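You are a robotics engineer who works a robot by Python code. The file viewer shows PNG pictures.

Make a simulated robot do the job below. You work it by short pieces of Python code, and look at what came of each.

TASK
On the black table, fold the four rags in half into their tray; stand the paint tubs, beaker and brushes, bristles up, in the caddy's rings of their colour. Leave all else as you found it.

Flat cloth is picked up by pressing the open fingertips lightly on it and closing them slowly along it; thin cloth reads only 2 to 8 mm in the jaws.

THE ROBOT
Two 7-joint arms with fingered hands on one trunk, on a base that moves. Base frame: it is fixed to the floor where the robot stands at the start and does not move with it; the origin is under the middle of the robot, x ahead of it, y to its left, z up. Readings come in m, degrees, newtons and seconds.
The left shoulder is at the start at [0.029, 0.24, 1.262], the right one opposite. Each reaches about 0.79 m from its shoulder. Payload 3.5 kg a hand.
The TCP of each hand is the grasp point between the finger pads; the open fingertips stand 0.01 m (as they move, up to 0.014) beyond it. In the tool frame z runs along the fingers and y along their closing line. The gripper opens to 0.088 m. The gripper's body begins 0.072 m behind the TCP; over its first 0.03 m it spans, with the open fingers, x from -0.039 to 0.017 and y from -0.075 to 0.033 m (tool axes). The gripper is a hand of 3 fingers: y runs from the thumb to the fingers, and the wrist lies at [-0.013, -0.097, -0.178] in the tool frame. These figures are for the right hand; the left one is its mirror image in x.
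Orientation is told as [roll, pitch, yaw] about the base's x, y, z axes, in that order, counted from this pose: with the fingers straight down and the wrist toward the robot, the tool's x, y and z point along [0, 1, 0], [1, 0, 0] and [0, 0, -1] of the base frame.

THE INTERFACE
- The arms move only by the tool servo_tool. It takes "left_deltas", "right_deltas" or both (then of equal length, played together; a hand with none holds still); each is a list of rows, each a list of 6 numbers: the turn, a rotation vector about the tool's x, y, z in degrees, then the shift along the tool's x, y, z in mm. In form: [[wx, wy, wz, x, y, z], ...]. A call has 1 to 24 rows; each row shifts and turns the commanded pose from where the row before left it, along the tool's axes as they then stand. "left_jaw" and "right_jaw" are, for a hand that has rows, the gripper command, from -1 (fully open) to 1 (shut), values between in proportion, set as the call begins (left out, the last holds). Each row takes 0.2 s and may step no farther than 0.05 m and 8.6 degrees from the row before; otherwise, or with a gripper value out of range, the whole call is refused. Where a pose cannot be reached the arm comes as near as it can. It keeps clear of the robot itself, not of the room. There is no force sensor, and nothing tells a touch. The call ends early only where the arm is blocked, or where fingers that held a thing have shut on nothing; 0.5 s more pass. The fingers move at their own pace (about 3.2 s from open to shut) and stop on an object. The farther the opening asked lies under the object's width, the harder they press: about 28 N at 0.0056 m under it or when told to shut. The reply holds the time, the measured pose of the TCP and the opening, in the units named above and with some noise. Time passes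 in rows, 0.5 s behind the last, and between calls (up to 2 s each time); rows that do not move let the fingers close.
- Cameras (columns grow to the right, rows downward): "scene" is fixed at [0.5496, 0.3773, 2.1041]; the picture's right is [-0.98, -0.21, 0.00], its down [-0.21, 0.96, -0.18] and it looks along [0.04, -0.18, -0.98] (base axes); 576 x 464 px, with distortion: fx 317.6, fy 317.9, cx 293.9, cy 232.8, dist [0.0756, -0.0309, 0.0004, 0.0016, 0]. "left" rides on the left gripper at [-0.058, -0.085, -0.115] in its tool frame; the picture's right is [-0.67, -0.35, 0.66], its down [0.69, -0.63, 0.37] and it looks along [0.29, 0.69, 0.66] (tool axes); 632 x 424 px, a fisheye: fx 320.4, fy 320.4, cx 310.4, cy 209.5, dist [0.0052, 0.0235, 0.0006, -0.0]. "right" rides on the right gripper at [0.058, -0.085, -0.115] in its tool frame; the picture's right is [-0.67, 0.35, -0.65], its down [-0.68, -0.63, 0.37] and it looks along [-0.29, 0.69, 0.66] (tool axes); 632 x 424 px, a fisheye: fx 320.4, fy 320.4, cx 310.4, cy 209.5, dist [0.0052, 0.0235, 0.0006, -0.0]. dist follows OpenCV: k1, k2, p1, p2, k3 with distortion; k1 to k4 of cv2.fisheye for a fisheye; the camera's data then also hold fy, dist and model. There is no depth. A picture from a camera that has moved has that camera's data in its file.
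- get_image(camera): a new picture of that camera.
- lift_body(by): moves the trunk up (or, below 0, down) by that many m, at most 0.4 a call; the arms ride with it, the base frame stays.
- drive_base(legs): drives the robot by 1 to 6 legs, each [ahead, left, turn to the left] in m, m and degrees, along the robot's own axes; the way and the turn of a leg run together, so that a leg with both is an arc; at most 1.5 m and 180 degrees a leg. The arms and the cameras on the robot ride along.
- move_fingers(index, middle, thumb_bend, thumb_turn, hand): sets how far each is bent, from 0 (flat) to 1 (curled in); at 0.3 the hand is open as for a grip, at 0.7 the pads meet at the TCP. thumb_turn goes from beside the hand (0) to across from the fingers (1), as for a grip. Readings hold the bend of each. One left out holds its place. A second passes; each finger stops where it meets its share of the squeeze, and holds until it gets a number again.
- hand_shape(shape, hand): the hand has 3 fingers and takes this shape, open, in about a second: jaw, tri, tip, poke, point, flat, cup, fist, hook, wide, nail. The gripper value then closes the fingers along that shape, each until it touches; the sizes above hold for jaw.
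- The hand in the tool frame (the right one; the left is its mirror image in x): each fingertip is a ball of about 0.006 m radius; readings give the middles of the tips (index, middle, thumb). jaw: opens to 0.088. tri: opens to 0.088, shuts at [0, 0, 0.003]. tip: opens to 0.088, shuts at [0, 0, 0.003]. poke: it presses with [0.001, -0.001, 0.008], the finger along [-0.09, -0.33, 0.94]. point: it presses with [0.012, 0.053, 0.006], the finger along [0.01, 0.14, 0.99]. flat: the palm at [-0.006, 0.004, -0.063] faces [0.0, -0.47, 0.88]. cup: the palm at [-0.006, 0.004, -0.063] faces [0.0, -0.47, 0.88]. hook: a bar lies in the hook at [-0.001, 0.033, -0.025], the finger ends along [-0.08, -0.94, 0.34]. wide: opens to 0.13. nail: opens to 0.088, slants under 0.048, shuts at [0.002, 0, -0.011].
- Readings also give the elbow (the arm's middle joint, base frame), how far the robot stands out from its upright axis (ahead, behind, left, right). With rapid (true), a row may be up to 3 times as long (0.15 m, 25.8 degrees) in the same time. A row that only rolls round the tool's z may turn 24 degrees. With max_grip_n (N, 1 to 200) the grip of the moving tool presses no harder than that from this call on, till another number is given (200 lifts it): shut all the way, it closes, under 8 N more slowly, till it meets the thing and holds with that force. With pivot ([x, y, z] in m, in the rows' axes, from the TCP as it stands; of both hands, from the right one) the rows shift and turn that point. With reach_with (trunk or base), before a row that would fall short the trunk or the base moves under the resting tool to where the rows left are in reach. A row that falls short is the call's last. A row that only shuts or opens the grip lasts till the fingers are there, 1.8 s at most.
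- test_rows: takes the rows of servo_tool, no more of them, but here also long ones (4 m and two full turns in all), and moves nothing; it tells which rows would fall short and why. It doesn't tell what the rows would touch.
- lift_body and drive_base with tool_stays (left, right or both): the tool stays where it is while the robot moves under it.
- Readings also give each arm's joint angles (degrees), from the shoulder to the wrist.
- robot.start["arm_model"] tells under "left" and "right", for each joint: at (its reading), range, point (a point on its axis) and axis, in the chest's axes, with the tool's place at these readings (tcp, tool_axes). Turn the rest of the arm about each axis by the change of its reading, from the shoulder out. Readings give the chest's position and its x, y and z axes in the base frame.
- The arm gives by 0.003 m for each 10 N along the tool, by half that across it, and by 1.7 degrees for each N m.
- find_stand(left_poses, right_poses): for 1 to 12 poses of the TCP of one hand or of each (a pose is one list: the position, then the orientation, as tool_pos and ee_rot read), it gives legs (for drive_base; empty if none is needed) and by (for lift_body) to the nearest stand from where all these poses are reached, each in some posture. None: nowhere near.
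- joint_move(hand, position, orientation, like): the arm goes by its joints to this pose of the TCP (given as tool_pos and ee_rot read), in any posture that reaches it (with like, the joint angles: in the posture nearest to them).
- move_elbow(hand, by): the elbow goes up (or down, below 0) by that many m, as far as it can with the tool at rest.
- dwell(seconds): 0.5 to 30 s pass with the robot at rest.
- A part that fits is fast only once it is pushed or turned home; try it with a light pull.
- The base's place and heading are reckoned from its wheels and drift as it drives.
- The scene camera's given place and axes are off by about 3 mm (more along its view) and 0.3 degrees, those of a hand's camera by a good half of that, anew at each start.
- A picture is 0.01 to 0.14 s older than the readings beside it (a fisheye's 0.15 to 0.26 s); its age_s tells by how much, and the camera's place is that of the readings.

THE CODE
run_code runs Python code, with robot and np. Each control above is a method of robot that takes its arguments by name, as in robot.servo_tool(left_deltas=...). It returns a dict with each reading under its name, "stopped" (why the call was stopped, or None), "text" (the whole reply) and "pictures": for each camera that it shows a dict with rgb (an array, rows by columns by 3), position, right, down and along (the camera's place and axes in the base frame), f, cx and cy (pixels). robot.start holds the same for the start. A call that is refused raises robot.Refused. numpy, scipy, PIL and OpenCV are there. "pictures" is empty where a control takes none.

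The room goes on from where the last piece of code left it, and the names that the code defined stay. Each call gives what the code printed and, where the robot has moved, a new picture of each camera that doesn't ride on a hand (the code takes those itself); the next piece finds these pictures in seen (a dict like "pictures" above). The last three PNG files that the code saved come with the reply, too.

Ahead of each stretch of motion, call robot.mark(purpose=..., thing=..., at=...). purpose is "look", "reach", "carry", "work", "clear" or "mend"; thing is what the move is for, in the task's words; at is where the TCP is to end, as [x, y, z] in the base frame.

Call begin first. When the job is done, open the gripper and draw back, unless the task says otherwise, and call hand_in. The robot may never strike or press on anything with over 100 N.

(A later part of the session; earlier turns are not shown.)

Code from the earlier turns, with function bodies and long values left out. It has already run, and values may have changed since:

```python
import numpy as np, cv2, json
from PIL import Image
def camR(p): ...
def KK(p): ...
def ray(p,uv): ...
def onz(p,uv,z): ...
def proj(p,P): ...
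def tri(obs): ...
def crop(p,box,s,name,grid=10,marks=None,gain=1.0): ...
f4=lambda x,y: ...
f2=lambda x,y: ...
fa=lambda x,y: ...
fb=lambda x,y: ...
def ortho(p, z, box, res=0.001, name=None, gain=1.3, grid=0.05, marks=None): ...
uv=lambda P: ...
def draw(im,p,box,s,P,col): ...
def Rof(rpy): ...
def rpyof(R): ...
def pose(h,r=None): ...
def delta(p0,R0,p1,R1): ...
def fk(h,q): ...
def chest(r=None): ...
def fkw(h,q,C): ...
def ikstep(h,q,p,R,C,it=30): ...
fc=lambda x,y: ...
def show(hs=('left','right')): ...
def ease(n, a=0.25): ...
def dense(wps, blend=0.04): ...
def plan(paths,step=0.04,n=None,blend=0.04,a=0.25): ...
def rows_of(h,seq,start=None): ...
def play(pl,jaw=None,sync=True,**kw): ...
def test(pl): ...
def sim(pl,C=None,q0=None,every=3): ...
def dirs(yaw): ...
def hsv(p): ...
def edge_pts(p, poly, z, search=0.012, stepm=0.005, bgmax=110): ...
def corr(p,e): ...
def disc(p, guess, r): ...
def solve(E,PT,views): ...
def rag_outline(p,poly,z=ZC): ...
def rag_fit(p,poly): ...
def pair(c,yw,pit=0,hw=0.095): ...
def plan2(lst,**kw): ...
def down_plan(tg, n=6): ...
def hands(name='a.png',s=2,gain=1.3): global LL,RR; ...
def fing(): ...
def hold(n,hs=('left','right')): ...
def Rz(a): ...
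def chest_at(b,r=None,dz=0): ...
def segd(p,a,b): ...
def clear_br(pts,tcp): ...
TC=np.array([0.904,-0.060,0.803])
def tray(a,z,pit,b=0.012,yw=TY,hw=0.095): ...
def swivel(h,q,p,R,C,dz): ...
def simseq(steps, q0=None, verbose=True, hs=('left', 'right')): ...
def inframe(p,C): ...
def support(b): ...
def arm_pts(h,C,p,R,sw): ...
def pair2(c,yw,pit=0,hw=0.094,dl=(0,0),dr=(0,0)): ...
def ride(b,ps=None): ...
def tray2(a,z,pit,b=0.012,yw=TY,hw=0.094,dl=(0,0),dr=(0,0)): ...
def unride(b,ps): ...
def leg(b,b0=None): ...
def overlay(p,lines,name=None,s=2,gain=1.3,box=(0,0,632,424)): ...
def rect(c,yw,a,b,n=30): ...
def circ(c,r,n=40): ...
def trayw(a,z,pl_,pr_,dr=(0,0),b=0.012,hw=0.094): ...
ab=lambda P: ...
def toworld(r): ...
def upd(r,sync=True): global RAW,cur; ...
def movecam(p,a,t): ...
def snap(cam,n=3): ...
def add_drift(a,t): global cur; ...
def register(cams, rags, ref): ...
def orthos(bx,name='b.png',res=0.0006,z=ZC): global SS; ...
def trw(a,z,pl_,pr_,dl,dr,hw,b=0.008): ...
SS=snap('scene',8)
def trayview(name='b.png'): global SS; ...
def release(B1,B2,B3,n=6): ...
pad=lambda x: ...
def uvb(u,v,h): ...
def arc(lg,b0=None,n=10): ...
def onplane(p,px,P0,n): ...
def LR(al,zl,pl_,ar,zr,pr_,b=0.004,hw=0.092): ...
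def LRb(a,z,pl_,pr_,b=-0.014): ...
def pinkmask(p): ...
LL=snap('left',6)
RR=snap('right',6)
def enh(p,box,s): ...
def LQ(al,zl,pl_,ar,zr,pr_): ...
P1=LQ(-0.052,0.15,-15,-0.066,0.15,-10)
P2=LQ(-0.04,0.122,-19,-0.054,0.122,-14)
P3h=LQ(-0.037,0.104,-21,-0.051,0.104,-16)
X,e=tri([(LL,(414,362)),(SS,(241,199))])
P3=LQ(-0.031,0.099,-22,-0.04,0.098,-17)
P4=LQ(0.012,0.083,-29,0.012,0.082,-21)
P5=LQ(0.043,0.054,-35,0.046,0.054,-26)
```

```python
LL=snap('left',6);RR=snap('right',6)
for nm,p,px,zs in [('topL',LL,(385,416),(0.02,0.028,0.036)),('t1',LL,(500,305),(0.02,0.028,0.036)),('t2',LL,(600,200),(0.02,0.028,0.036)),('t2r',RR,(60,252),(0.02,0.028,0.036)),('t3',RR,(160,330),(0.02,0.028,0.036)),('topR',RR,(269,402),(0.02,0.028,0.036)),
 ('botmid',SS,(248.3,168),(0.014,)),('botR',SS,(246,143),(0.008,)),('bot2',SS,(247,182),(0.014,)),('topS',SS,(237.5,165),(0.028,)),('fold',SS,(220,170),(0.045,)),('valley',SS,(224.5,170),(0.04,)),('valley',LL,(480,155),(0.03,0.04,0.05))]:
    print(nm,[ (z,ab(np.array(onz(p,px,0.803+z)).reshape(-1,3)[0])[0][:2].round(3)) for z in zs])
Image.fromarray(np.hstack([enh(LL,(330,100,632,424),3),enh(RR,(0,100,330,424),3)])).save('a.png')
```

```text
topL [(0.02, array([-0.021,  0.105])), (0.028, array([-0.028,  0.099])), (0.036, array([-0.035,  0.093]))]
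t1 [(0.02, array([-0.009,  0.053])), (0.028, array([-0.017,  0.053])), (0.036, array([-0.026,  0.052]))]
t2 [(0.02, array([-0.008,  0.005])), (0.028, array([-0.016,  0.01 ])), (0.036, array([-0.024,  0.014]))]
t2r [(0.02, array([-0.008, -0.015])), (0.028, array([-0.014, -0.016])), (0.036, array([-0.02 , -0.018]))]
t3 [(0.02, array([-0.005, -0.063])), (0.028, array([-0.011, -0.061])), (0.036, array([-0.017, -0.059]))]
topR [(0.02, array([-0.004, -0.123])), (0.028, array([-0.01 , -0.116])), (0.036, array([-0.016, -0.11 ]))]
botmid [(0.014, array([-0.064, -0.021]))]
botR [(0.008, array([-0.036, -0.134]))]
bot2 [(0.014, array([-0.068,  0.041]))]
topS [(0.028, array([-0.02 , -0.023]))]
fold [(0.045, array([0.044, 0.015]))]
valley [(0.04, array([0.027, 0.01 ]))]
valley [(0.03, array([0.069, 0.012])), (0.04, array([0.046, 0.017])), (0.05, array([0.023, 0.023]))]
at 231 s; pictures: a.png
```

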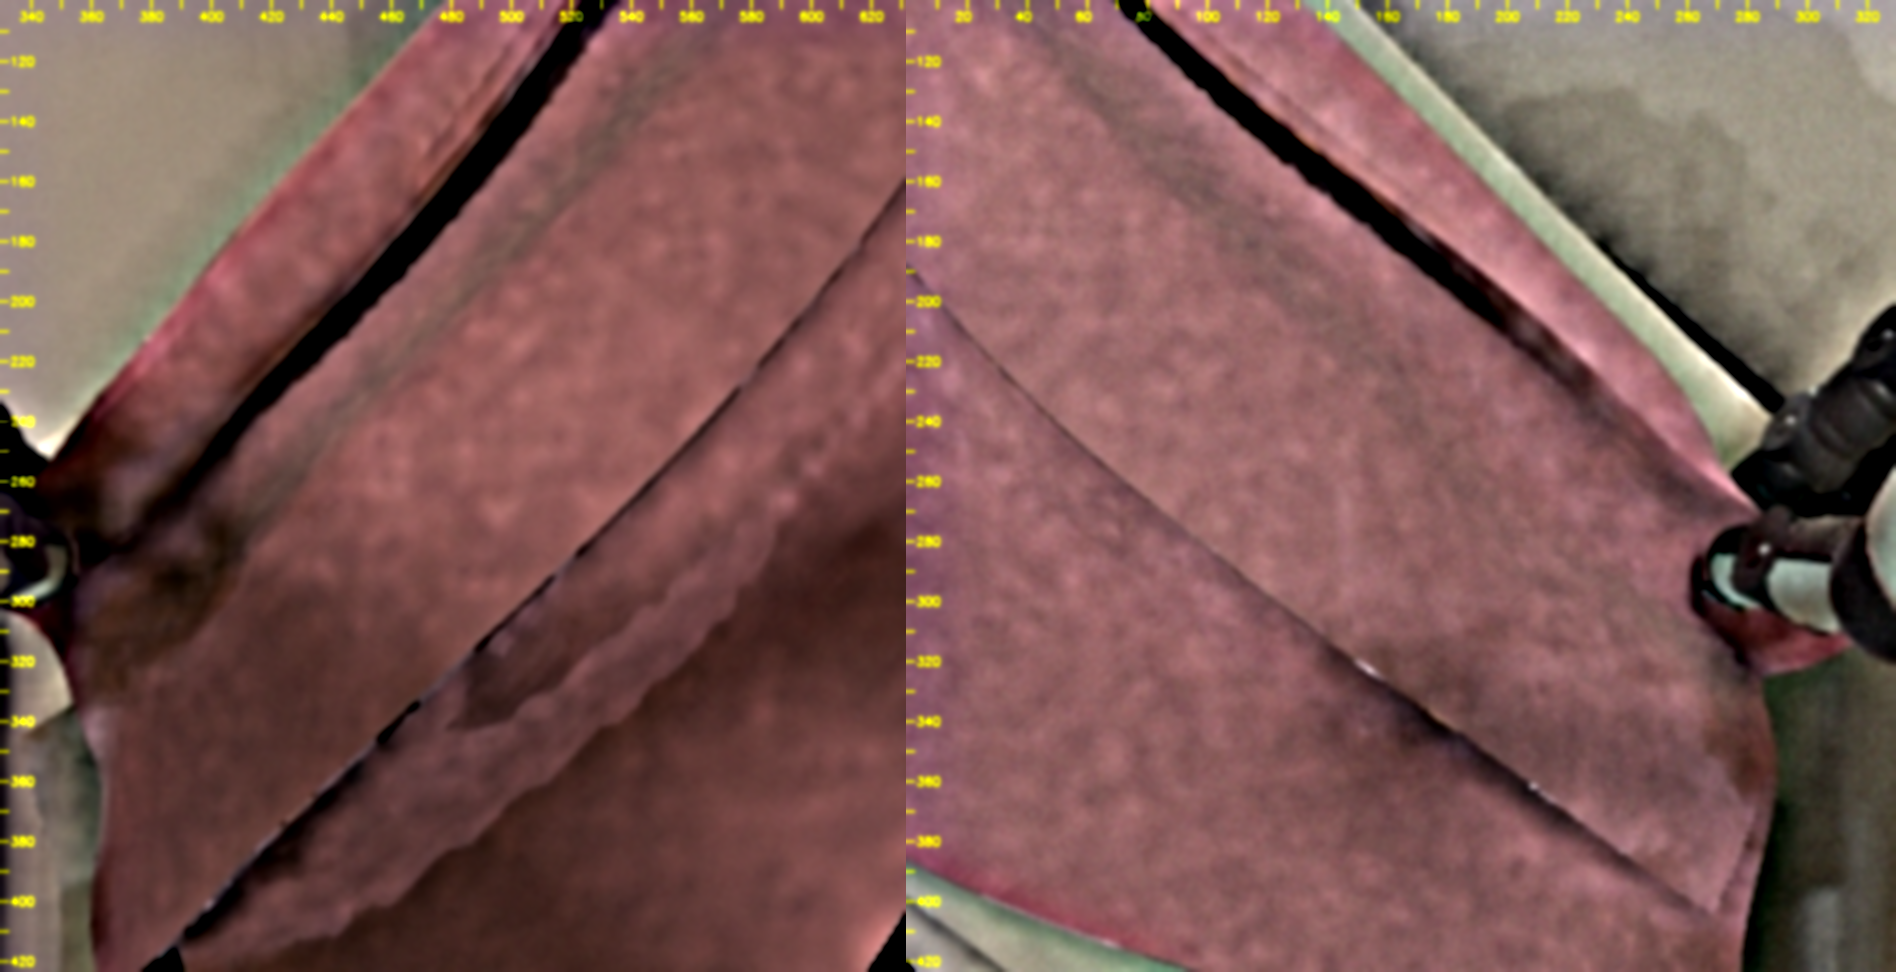

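```python
robot.mark(purpose='mend',thing='pink rag (top edge 4 cm short)',at=[float(x) for x in TC+np.array([0.03,0,0.065])])
Q1=LQ(0.012,0.102,-27,0.016,0.1,-20)
Q2=LQ(-0.05,0.116,-17,-0.052,0.112,-13)
Q3=LQ(-0.05,0.102,-17,-0.052,0.1,-13)
play(plan2([Q1,Q2,Q3],step=0.018,blend=0.02));hands();trayview()
```

```text
left meas-cmd mm [ 0.5792 -0.8501 -0.6   ] deg [ 0.  -0.3  0. ]
right meas-cmd mm [ 0.6338 -2.0439  0.9   ] deg [-0.2  0.1  0.1]
at 234 s; pictures: scene, a.png, b.png
```

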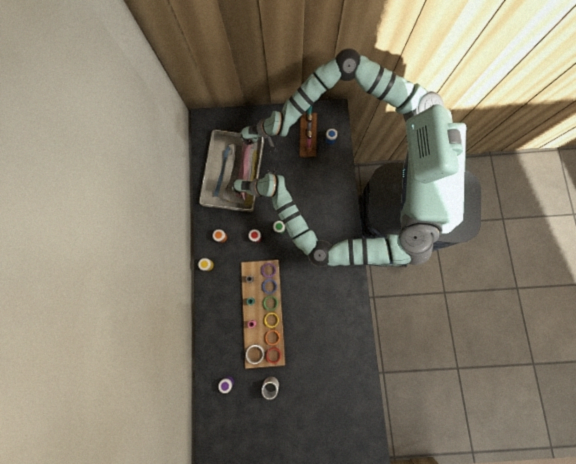

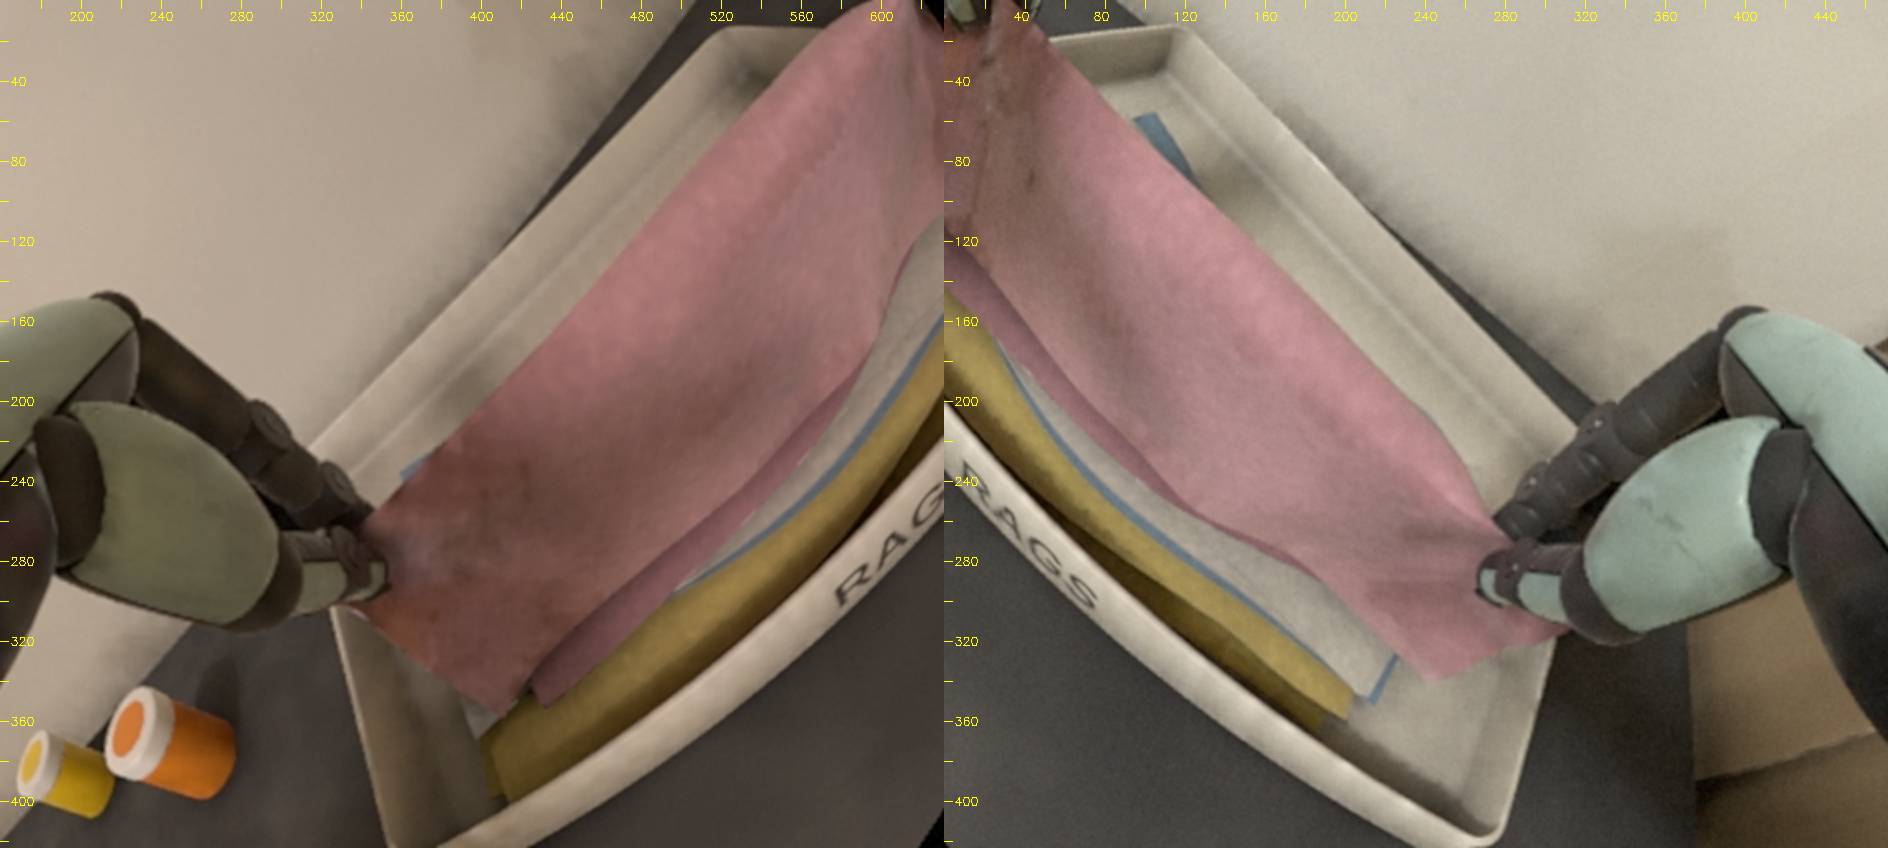

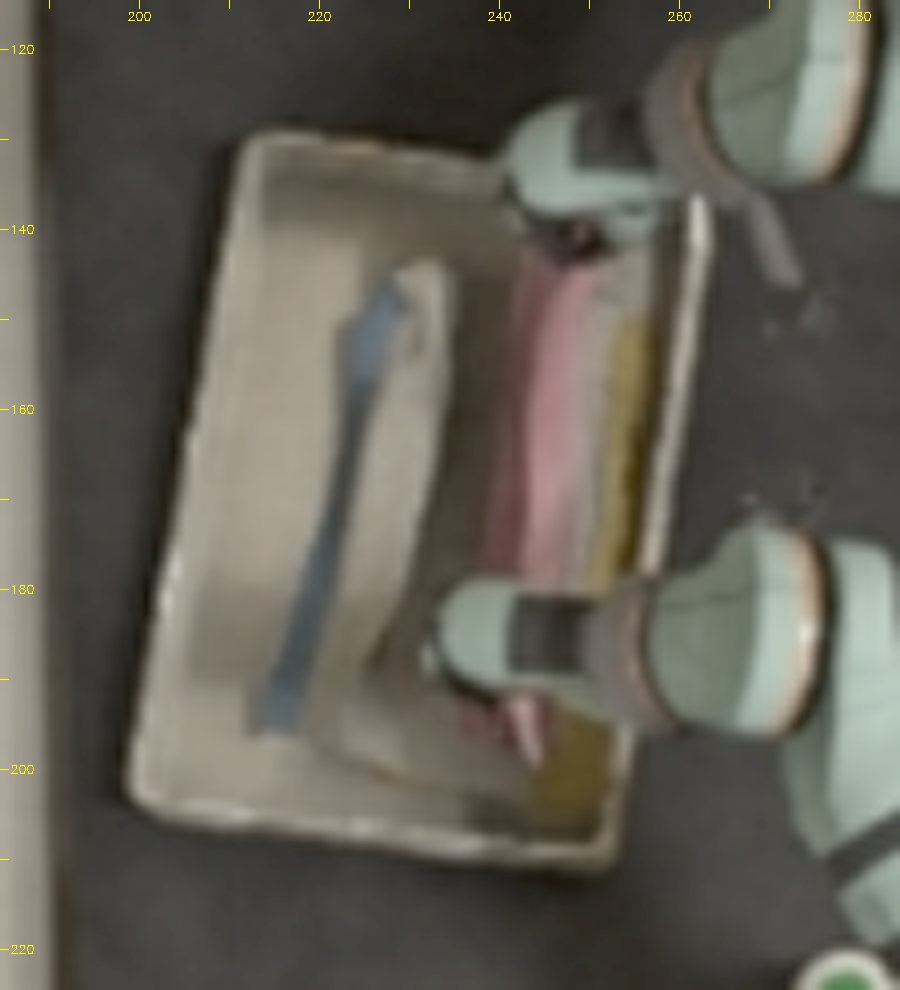

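```python
robot.mark(purpose='work',thing='fold the pink rag in half into the tray',at=[float(x) for x in TC+np.array([0.033,0,0.06])])
Q4=LQ(-0.028,0.096,-22,-0.028,0.095,-16)
Q5=LQ(0.004,0.081,-28,0.01,0.08,-21)
Q6=LQ(0.028,0.061,-34,0.038,0.059,-26)
play(plan2([Q4,Q5,Q6],step=0.015,blend=0.02));hands();trayview()
```

```text
left meas-cmd mm [ 0.0208 -0.3859  0.5   ] deg [ 0.  -0.  -0.1]
right meas-cmd mm [ 0.6333 -1.7815  0.6   ] deg [-0.1 -0.1  0.2]
at 237 s; pictures: scene, a.png, b.png
```

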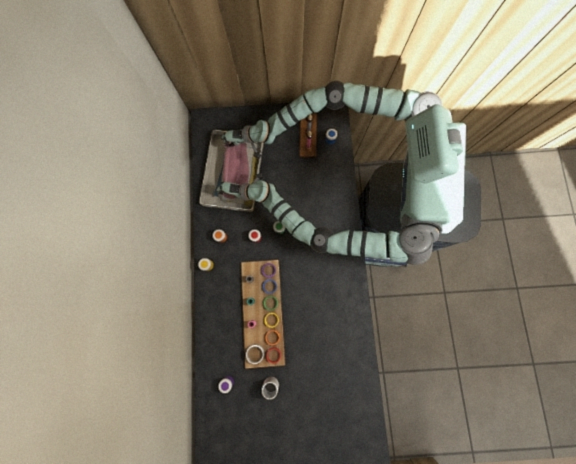

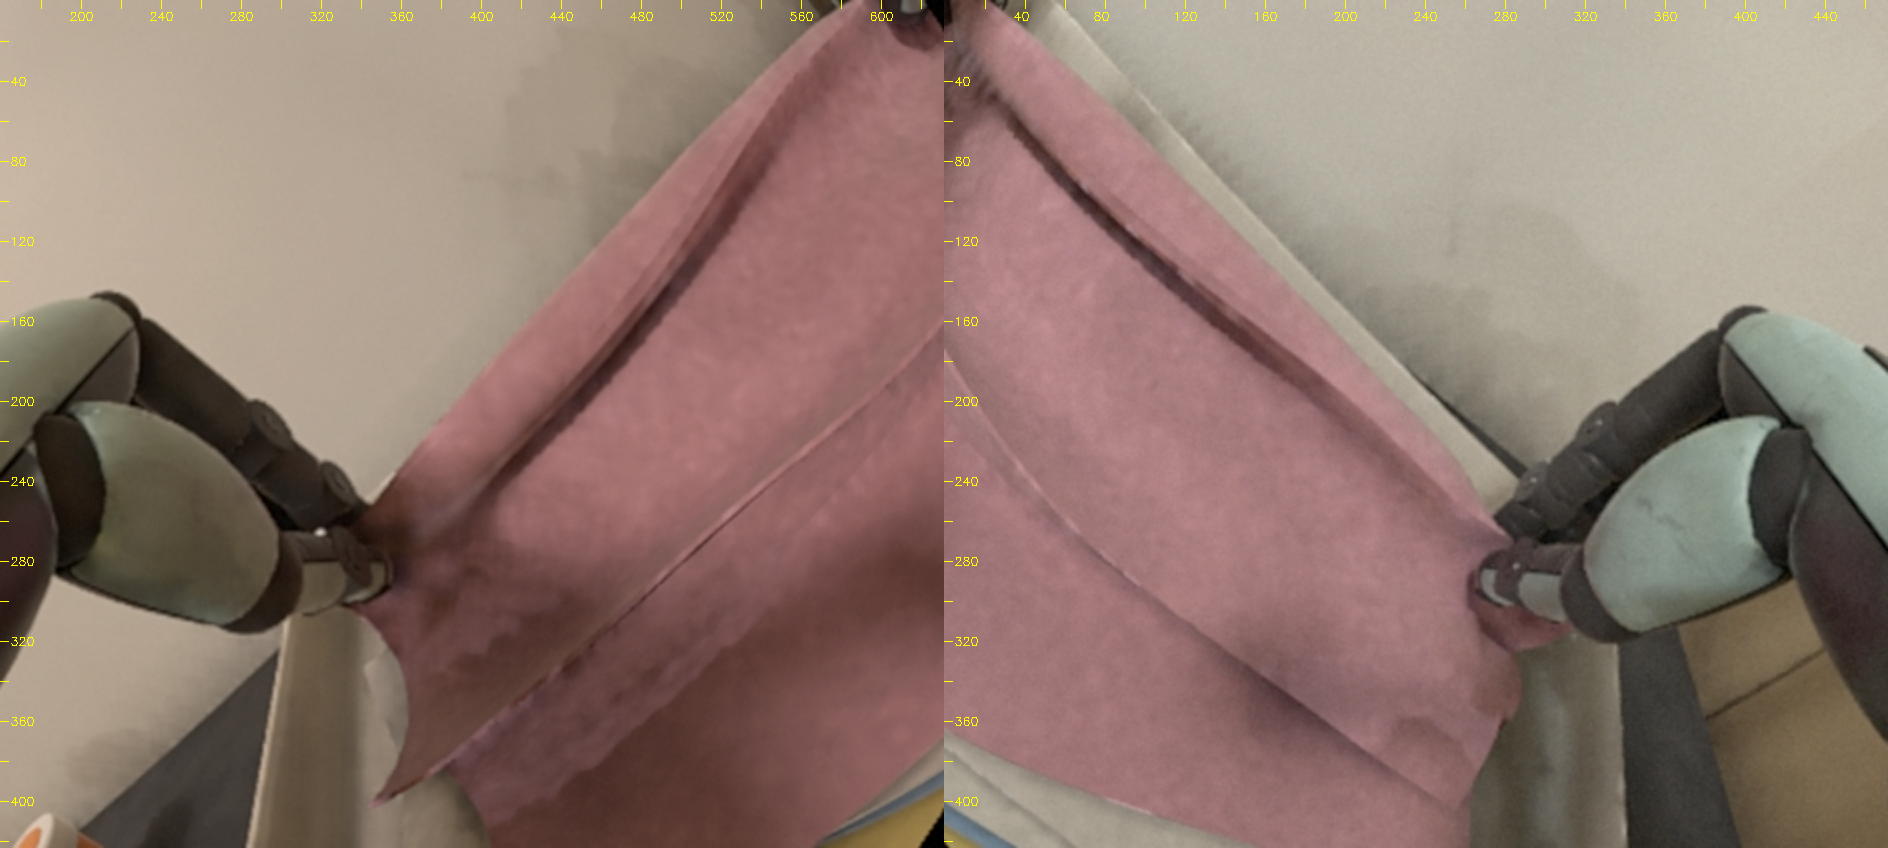

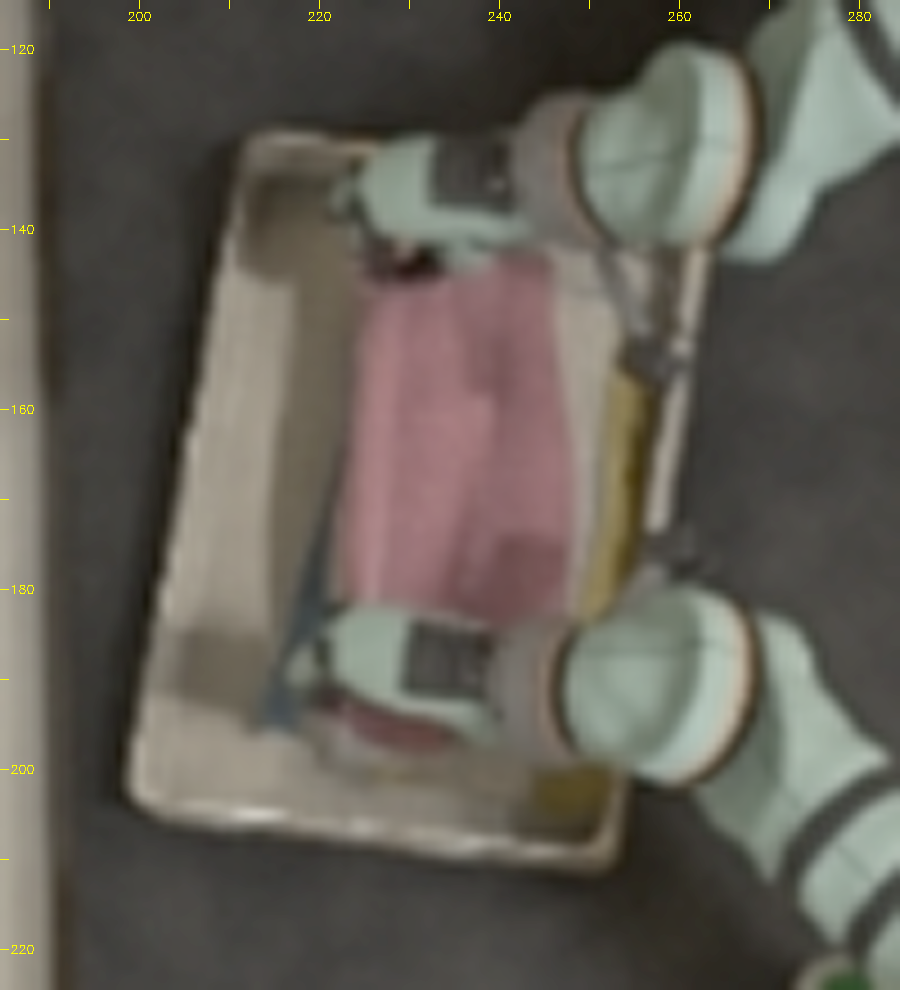

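```python
LL=snap('left',6);RR=snap('right',6)
def curve_tri(pa,ca,pb,cb):
    cb=np.array(cb,float);t=np.linspace(0,len(cb)-1,200);cb=np.c_[np.interp(t,range(len(cb)),cb[:,0]),np.interp(t,range(len(cb)),cb[:,1])]
    for px in ca:
        r=[tri([(pa,px),(pb,q)]) for q in cb];i=int(np.argmin([x[1][0] for x in r]));print(px,cb[i].round(0),ab(r[i][0]),round(r[i][1][0],4))
topS=[(237,150),(238.8,158),(239,165),(237,172),(235.3,180),(234.5,197)]
curve_tri(LL,[(346,402),(440,334),(500,272),(560,222),(625,168)],SS,topS)
curve_tri(RR,[(40,235),(100,292),(160,338),(255,402)],SS,[(237,143)]+topS)
print('valley');curve_tri(LL,[(420,225),(480,155),(530,92)],SS,[(229,148),(228.5,160),(227,170),(226,180)])
print('sil');curve_tri(LL,[(400,184),(470,102),(540,30)],SS,[(224.5,148),(224,160),(222.5,170),(222.5,180)])
Image.fromarray(np.hstack([enh(LL,(330,100,632,424),3),enh(RR,(0,100,330,424),3)])).save('a.png')
Image.fromarray(enh(SS,(205,130,265,210),12)).save('b.png')
```

```text
(346, 402) [235. 196.] [[-0.031  0.114  0.039]] 0.0001
(440, 334) [235. 187.] [[-0.026  0.074  0.035]] 0.0004
(500, 272) [235. 180.] [[-0.023  0.047  0.038]] 0.0002
(560, 222) [236. 175.] [[-0.024  0.021  0.035]] 0.0
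(625, 168) [238. 168.] [[-0.025 -0.009  0.03 ]] 0.0001
(40, 235) [238. 167.] [[-0.027 -0.009  0.037]] 0.0001
(100, 292) [239. 162.] [[-0.025 -0.036  0.035]] 0.0001
(160, 338) [238. 156.] [[-0.016 -0.064  0.025]] 0.0
(255, 402) [237. 143.] [[ 0.006 -0.136 -0.005]] 0.0007
valley
(420, 225) [226. 180.] [[0.011 0.057 0.053]] 0.0005
(480, 155) [227. 172.] [[0.013 0.021 0.055]] 0.0001
(530, 92) [228. 164.] [[ 0.013 -0.012  0.058]] 0.0001
sil
(400, 184) [222. 177.] [[0.023 0.053 0.067]] 0.0001
(470, 102) [223. 166.] [[0.028 0.006 0.069]] 0.0
(540, 30) [224. 154.] [[ 0.032 -0.049  0.066]] 0.0
at 237 s; pictures: a.png, b.png
```

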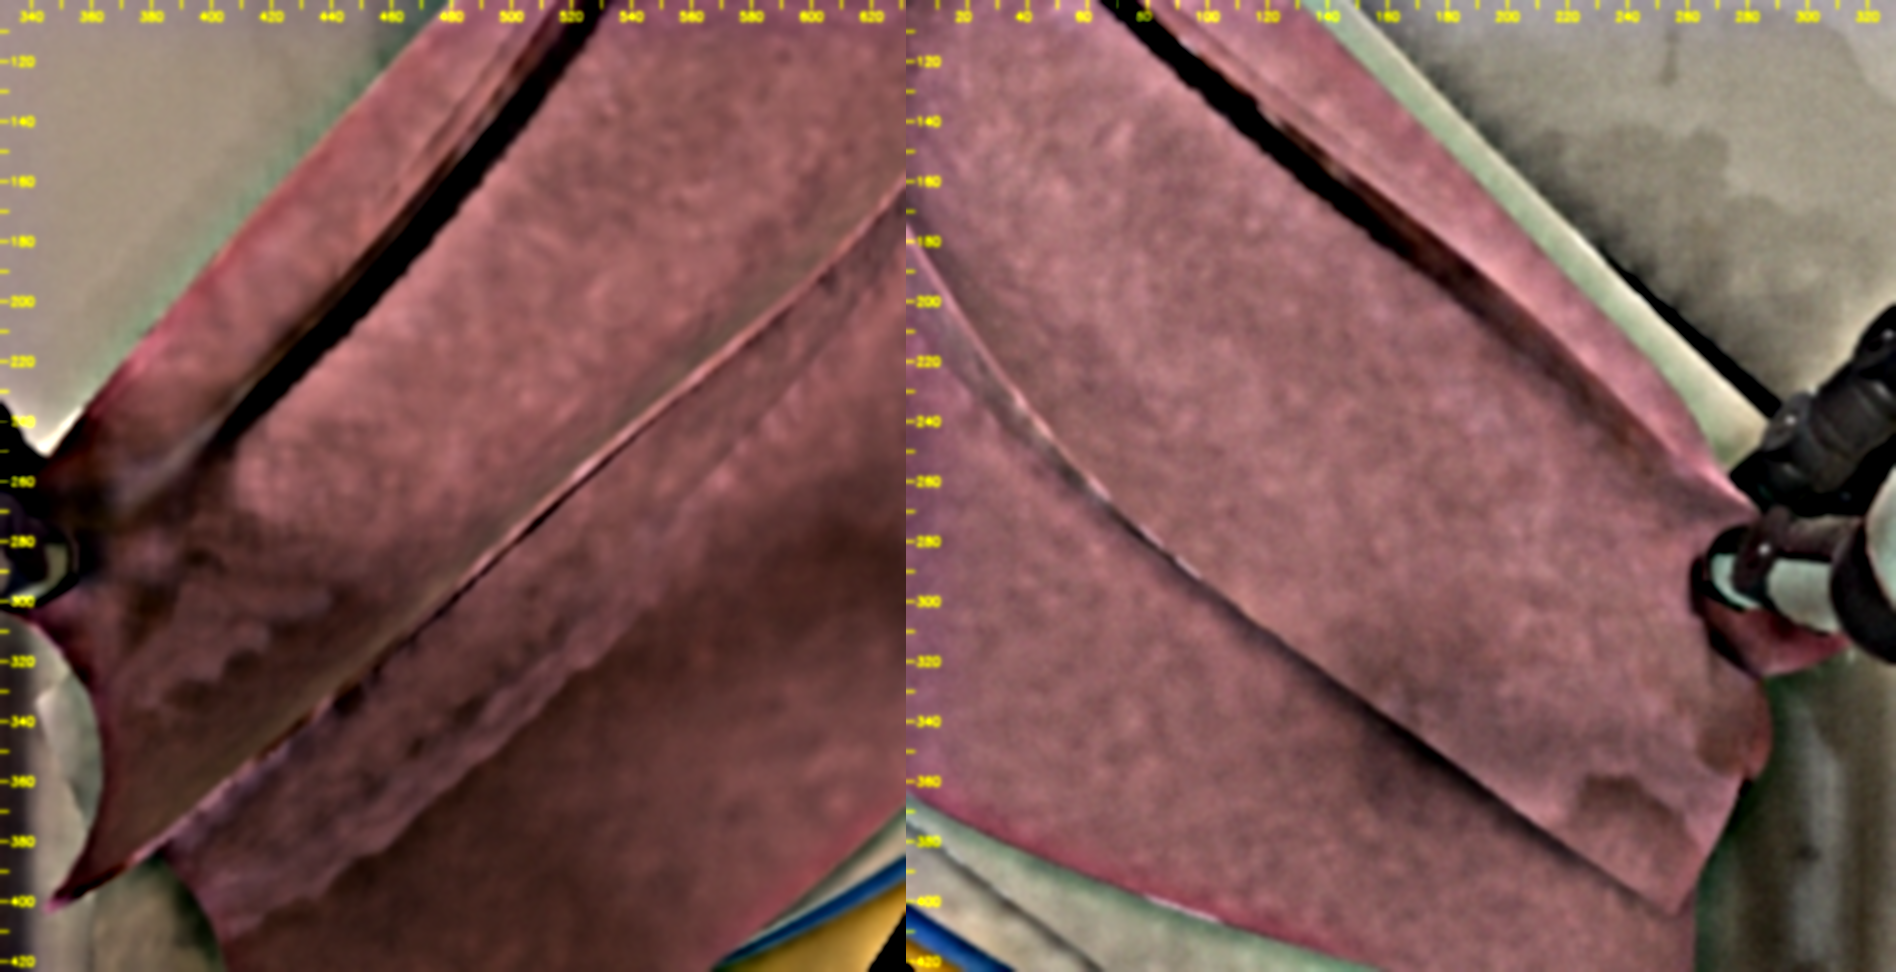

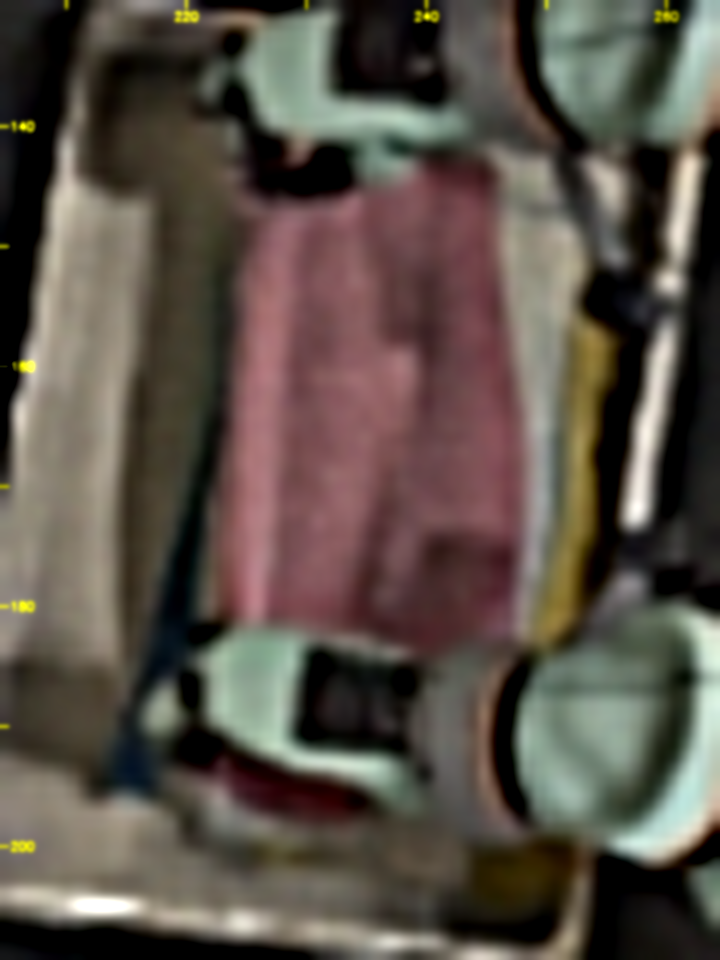

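```python
Q7=LQ(0.01,0.058,-19,0.026,0.057,-15)
pl=plan2([Q7],n=5);o=sim(pl,every=4);print(clear_br(o['right'][-1][1],Q7['right'][0]))
play(pl);hands();trayview()
```

```text
left 0 tcp [0.921 0.046 0.864] elb [0.494 0.182 0.997] v 0.03 q [ 85.  21. -61.  46.  20. -48.  85.] err 0.0000
left 4 tcp [0.906 0.044 0.861] elb [0.5   0.174 1.015] v 0.021 q [ 88.  20. -59.  43.  43. -55.  69.] err 0.0000
right 0 tcp [ 0.948 -0.153  0.862] elb [ 0.553 -0.308  1.088] v -0.455 q [ 104.   31. -113.   46.   55.  -31.   96.] err 0.0000
right 4 tcp [ 0.938 -0.153  0.86 ] elb [ 0.553 -0.299  1.091] v -0.447 q [ 104.   30. -111.   41.   85.  -34.   69.] err 0.0000
0.05366317636682319
left meas-cmd mm [ 0.3472 -0.5475 -0.2   ] deg [-0.1  0.2  0. ]
right meas-cmd mm [ 1.1104 -1.8139  0.5   ] deg [-0.1  0.1 -0.1]
at 239 s; pictures: scene, a.png, b.png
```

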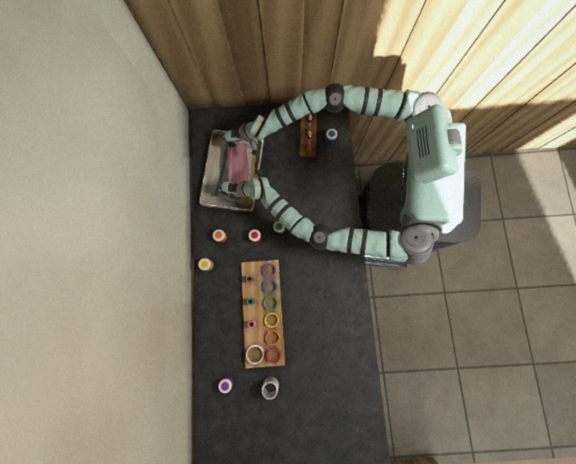

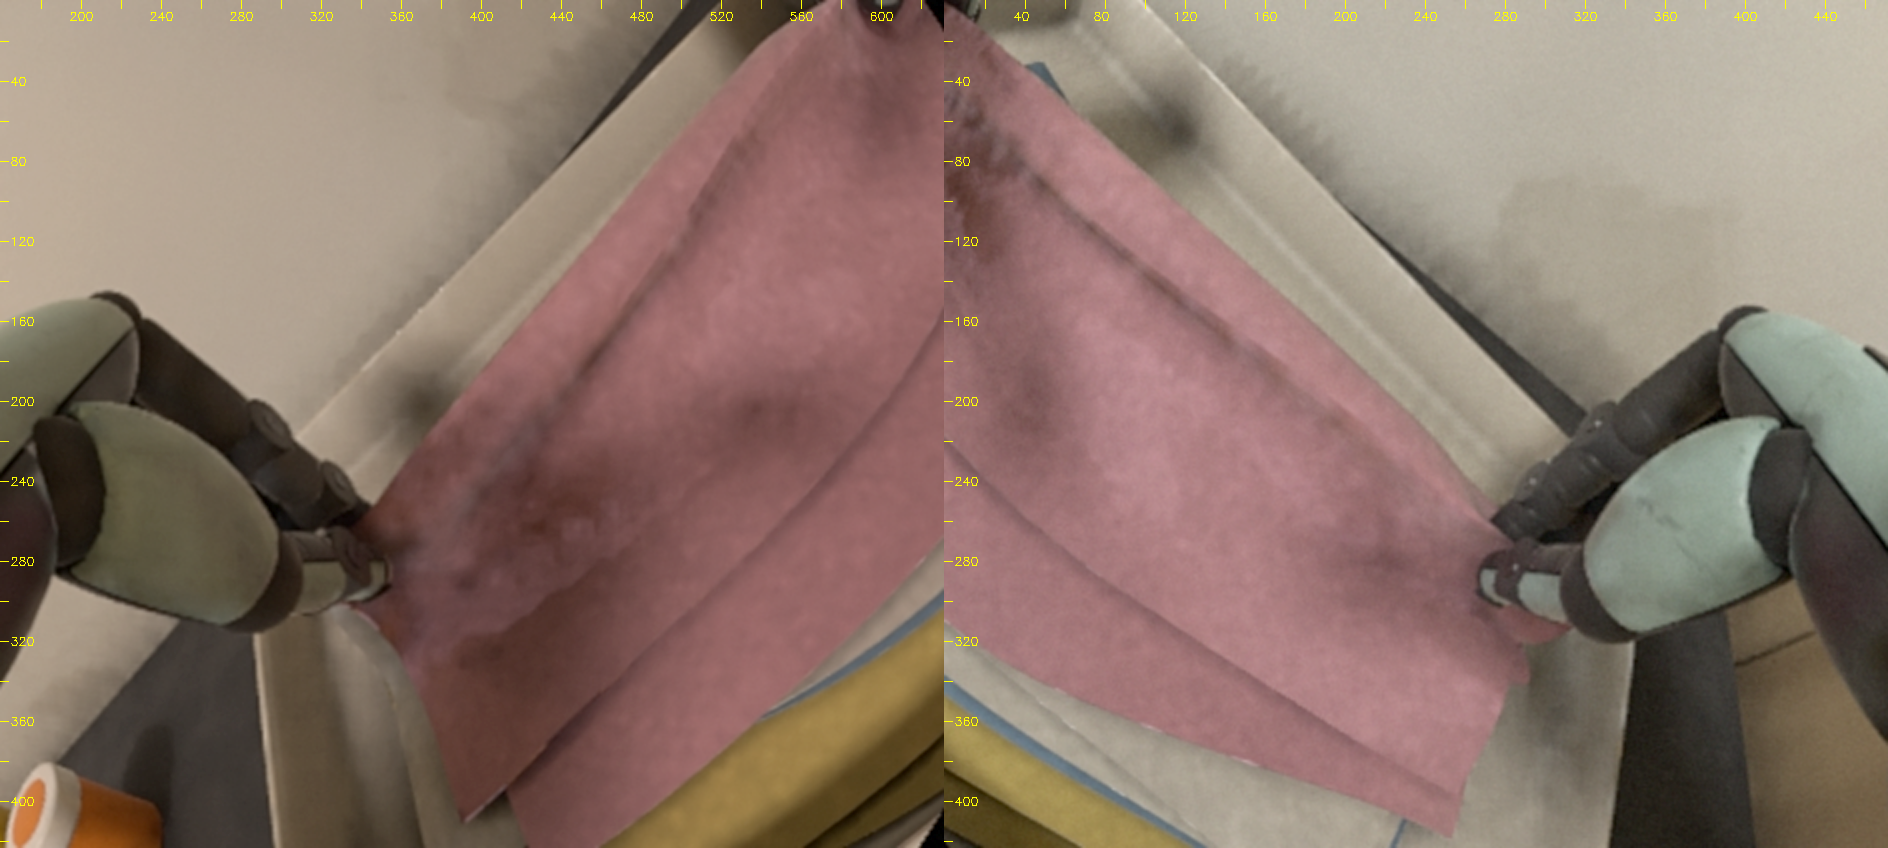

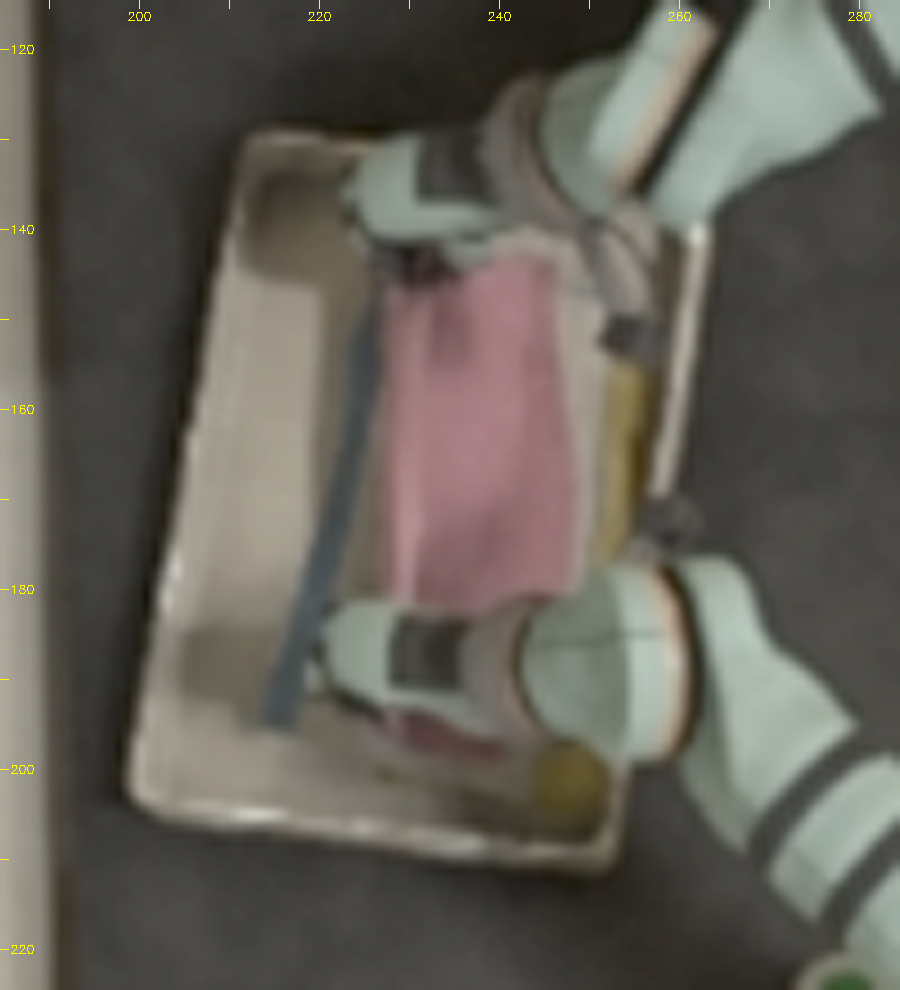

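```python
Q8=LQ(0.028,0.066,-26,0.038,0.064,-20)
Q9=LQ(0.042,0.055,-31,0.05,0.054,-24)
pl=plan2([Q8,Q9],step=0.012,blend=0.01);o=sim(pl,every=10);print(clear_br(o['right'][-1][1],Q9['right'][0]))
play(pl)
robot.mark(purpose='clear',thing='pink rag',at=[float(x) for x in TC+np.array([-0.03,0,0.15])])
B1=LQ(0.042,0.061,-31,0.05,0.059,-24)
B2=LQ(0.034,0.105,-31,0.042,0.105,-24)
B3=LQ(-0.04,0.14,-18,-0.05,0.18,-14)
play(release(B1,B2,B3,n=5),jaw=-0.1);hands();trayview()
```

```text
left 0 tcp [0.908 0.044 0.862] elb [0.5   0.174 1.014] v 0.021 q [ 88.  20. -58.  43.  41. -55.  70.] err 0.0002
left 6 tcp [0.938 0.047 0.858] elb [0.498 0.149 1.007] v -0.002 q [ 88.  16. -63.  32.  22. -39.  80.] err 0.0000
right 0 tcp [ 0.939 -0.153  0.861] elb [ 0.553 -0.297  1.092] v -0.445 q [ 105.   29. -113.   41.   84.  -33.   70.] err 0.0002
right 6 tcp [ 0.962 -0.152  0.857] elb [ 0.552 -0.283  1.073] v -0.432 q [ 103.   26. -117.   35.   68.  -25.   84.] err 0.0001
0.03372376575845473
left meas-cmd mm [ 0.4696  0.7464 -0.2   ] deg [ 0.2 -0.1 -0.1]
right meas-cmd mm [ 0.4684 -2.3989  0.6   ] deg [-0.2 -0.  -0. ]
left meas-cmd mm [-1.7982  0.5676  0.2   ] deg [0.2 0.  0.1]
right meas-cmd mm [ 0.4499 -2.324   0.8   ] deg [-0.1  0.1 -0.2]
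at 246 s; pictures: scene, a.png, b.png
```

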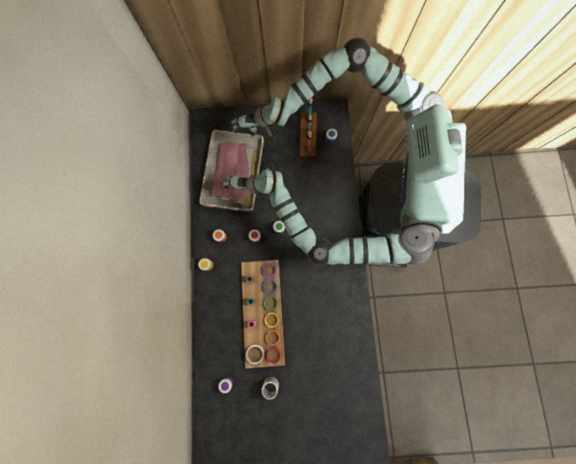

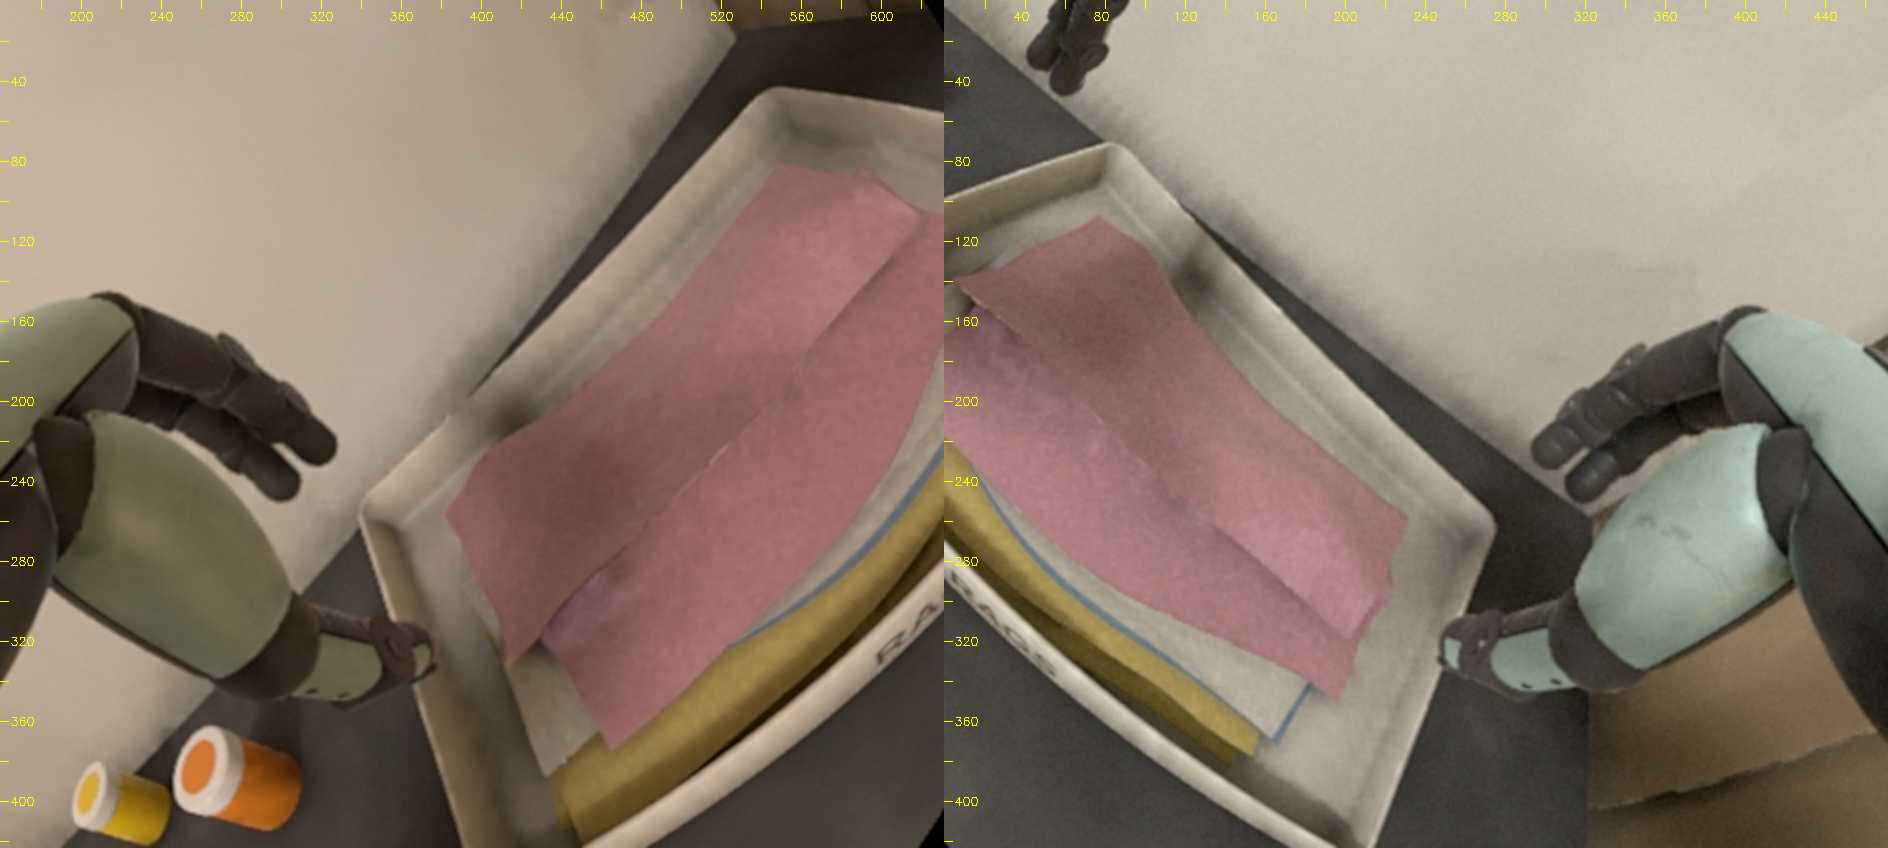

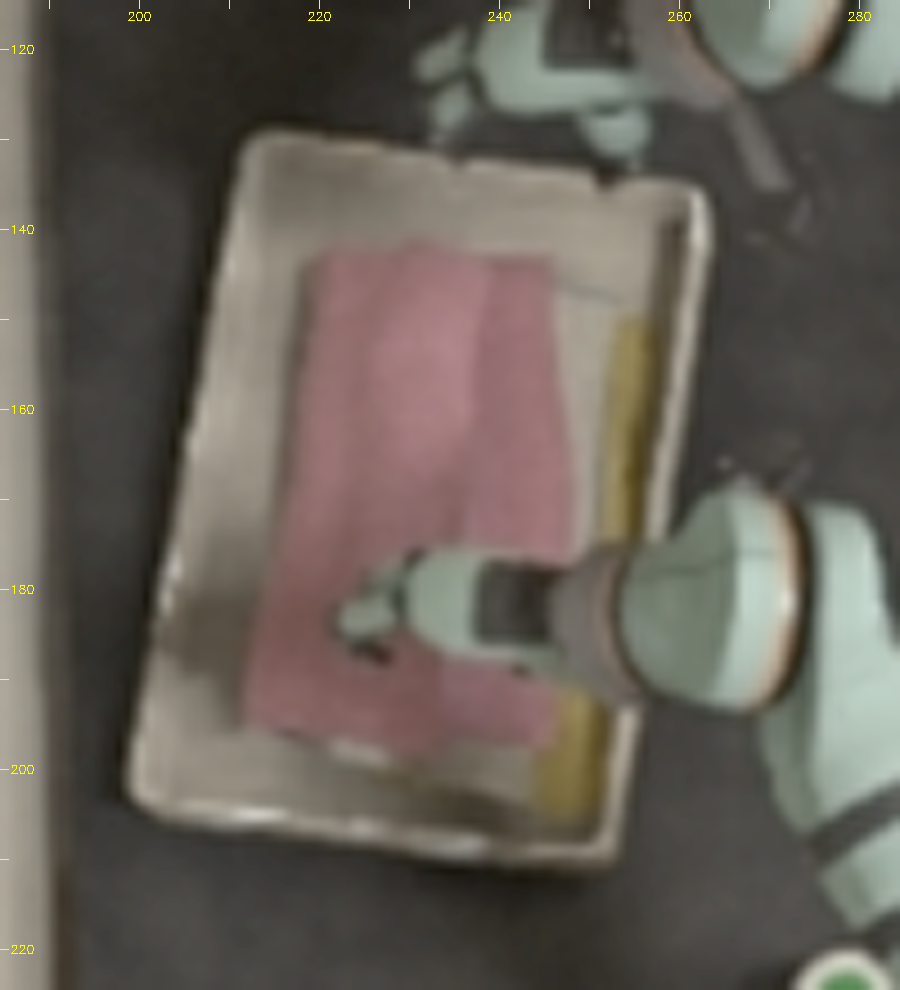

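```python
LL=snap('left',6);RR=snap('right',6)
for nm,obs in dict(topL=[(LL,(414,333)),(RR,(5,138)),(SS,(233.5,198.5))],topR=[(LL,(619,106)),(RR,(203,320)),(SS,(239,143))],botL=[(LL,(465,375)),(SS,(245.5,197.5))],botR=[(RR,(197,349)),(SS,(245.5,143.3))],foldL=[(LL,(382,256)),(RR,(77,107)),(SS,(211.5,195))],foldR=[(LL,(549,81)),(RR,(231,259)),(SS,(219.5,142.7))],humpR=[(LL,(593,85)),(RR,(224,294))]).items():
    X,e=tri(obs);print(nm,ab(X),np.round(e,4))
curve_tri(LL,[(445,297),(490,254),(520,224),(565,176),(600,131)],SS,[(239,143),(238,155),(237,165),(236,174),(234,190),(233.5,198)])
curve_tri(LL,[(430,310),(445,297),(490,254),(565,176),(600,131)],RR,[(5,138),(20,153),(60,193),(110,243),(150,277),(180,303),(203,320)])
Image.fromarray(np.hstack([enh(LL,(360,60,632,400),3),enh(RR,(0,60,280,400),3)])).save('a.png')
```

```text
topL [[-0.023  0.122  0.027]] [0.0003 0.0032 0.0029]
topR [[-0.007 -0.122  0.02 ]] [0.004  0.0008 0.0033]
botL [[-0.07   0.107  0.012]] [0.0016 0.0016]
botR [[-0.036 -0.129  0.019]] [0.0015 0.0015]
foldL [[0.068 0.119 0.027]] [0.0008 0.0018 0.0021]
foldR [[ 0.072 -0.115  0.027]] [0.0017 0.0015 0.0031]
humpR [[ 0.029 -0.128  0.025]] [0.0011 0.0011]
(445, 297) [234. 189.] [[-0.025  0.085  0.041]] 0.0001
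(490, 254) [235. 179.] [[-0.024  0.044  0.042]] 0.0
(520, 224) [236. 173.] [[-0.022  0.015  0.04 ]] 0.0001
(565, 176) [237. 162.] [[-0.019 -0.033  0.035]] 0.0001
(600, 131) [238. 152.] [[-0.015 -0.08   0.034]] 0.0001
(430, 310) [ 14. 147.] [[-0.029  0.098  0.045]] 0.0
(445, 297) [ 27. 160.] [[-0.023  0.086  0.038]] 0.0
(490, 254) [ 63. 196.] [[-0.017  0.043  0.032]] 0.0
(565, 176) [132. 262.] [[-0.009 -0.039  0.022]] 0.0
(600, 131) [167. 292.] [[-0.017 -0.078  0.036]] 0.0
at 246 s; pictures: a.png
```

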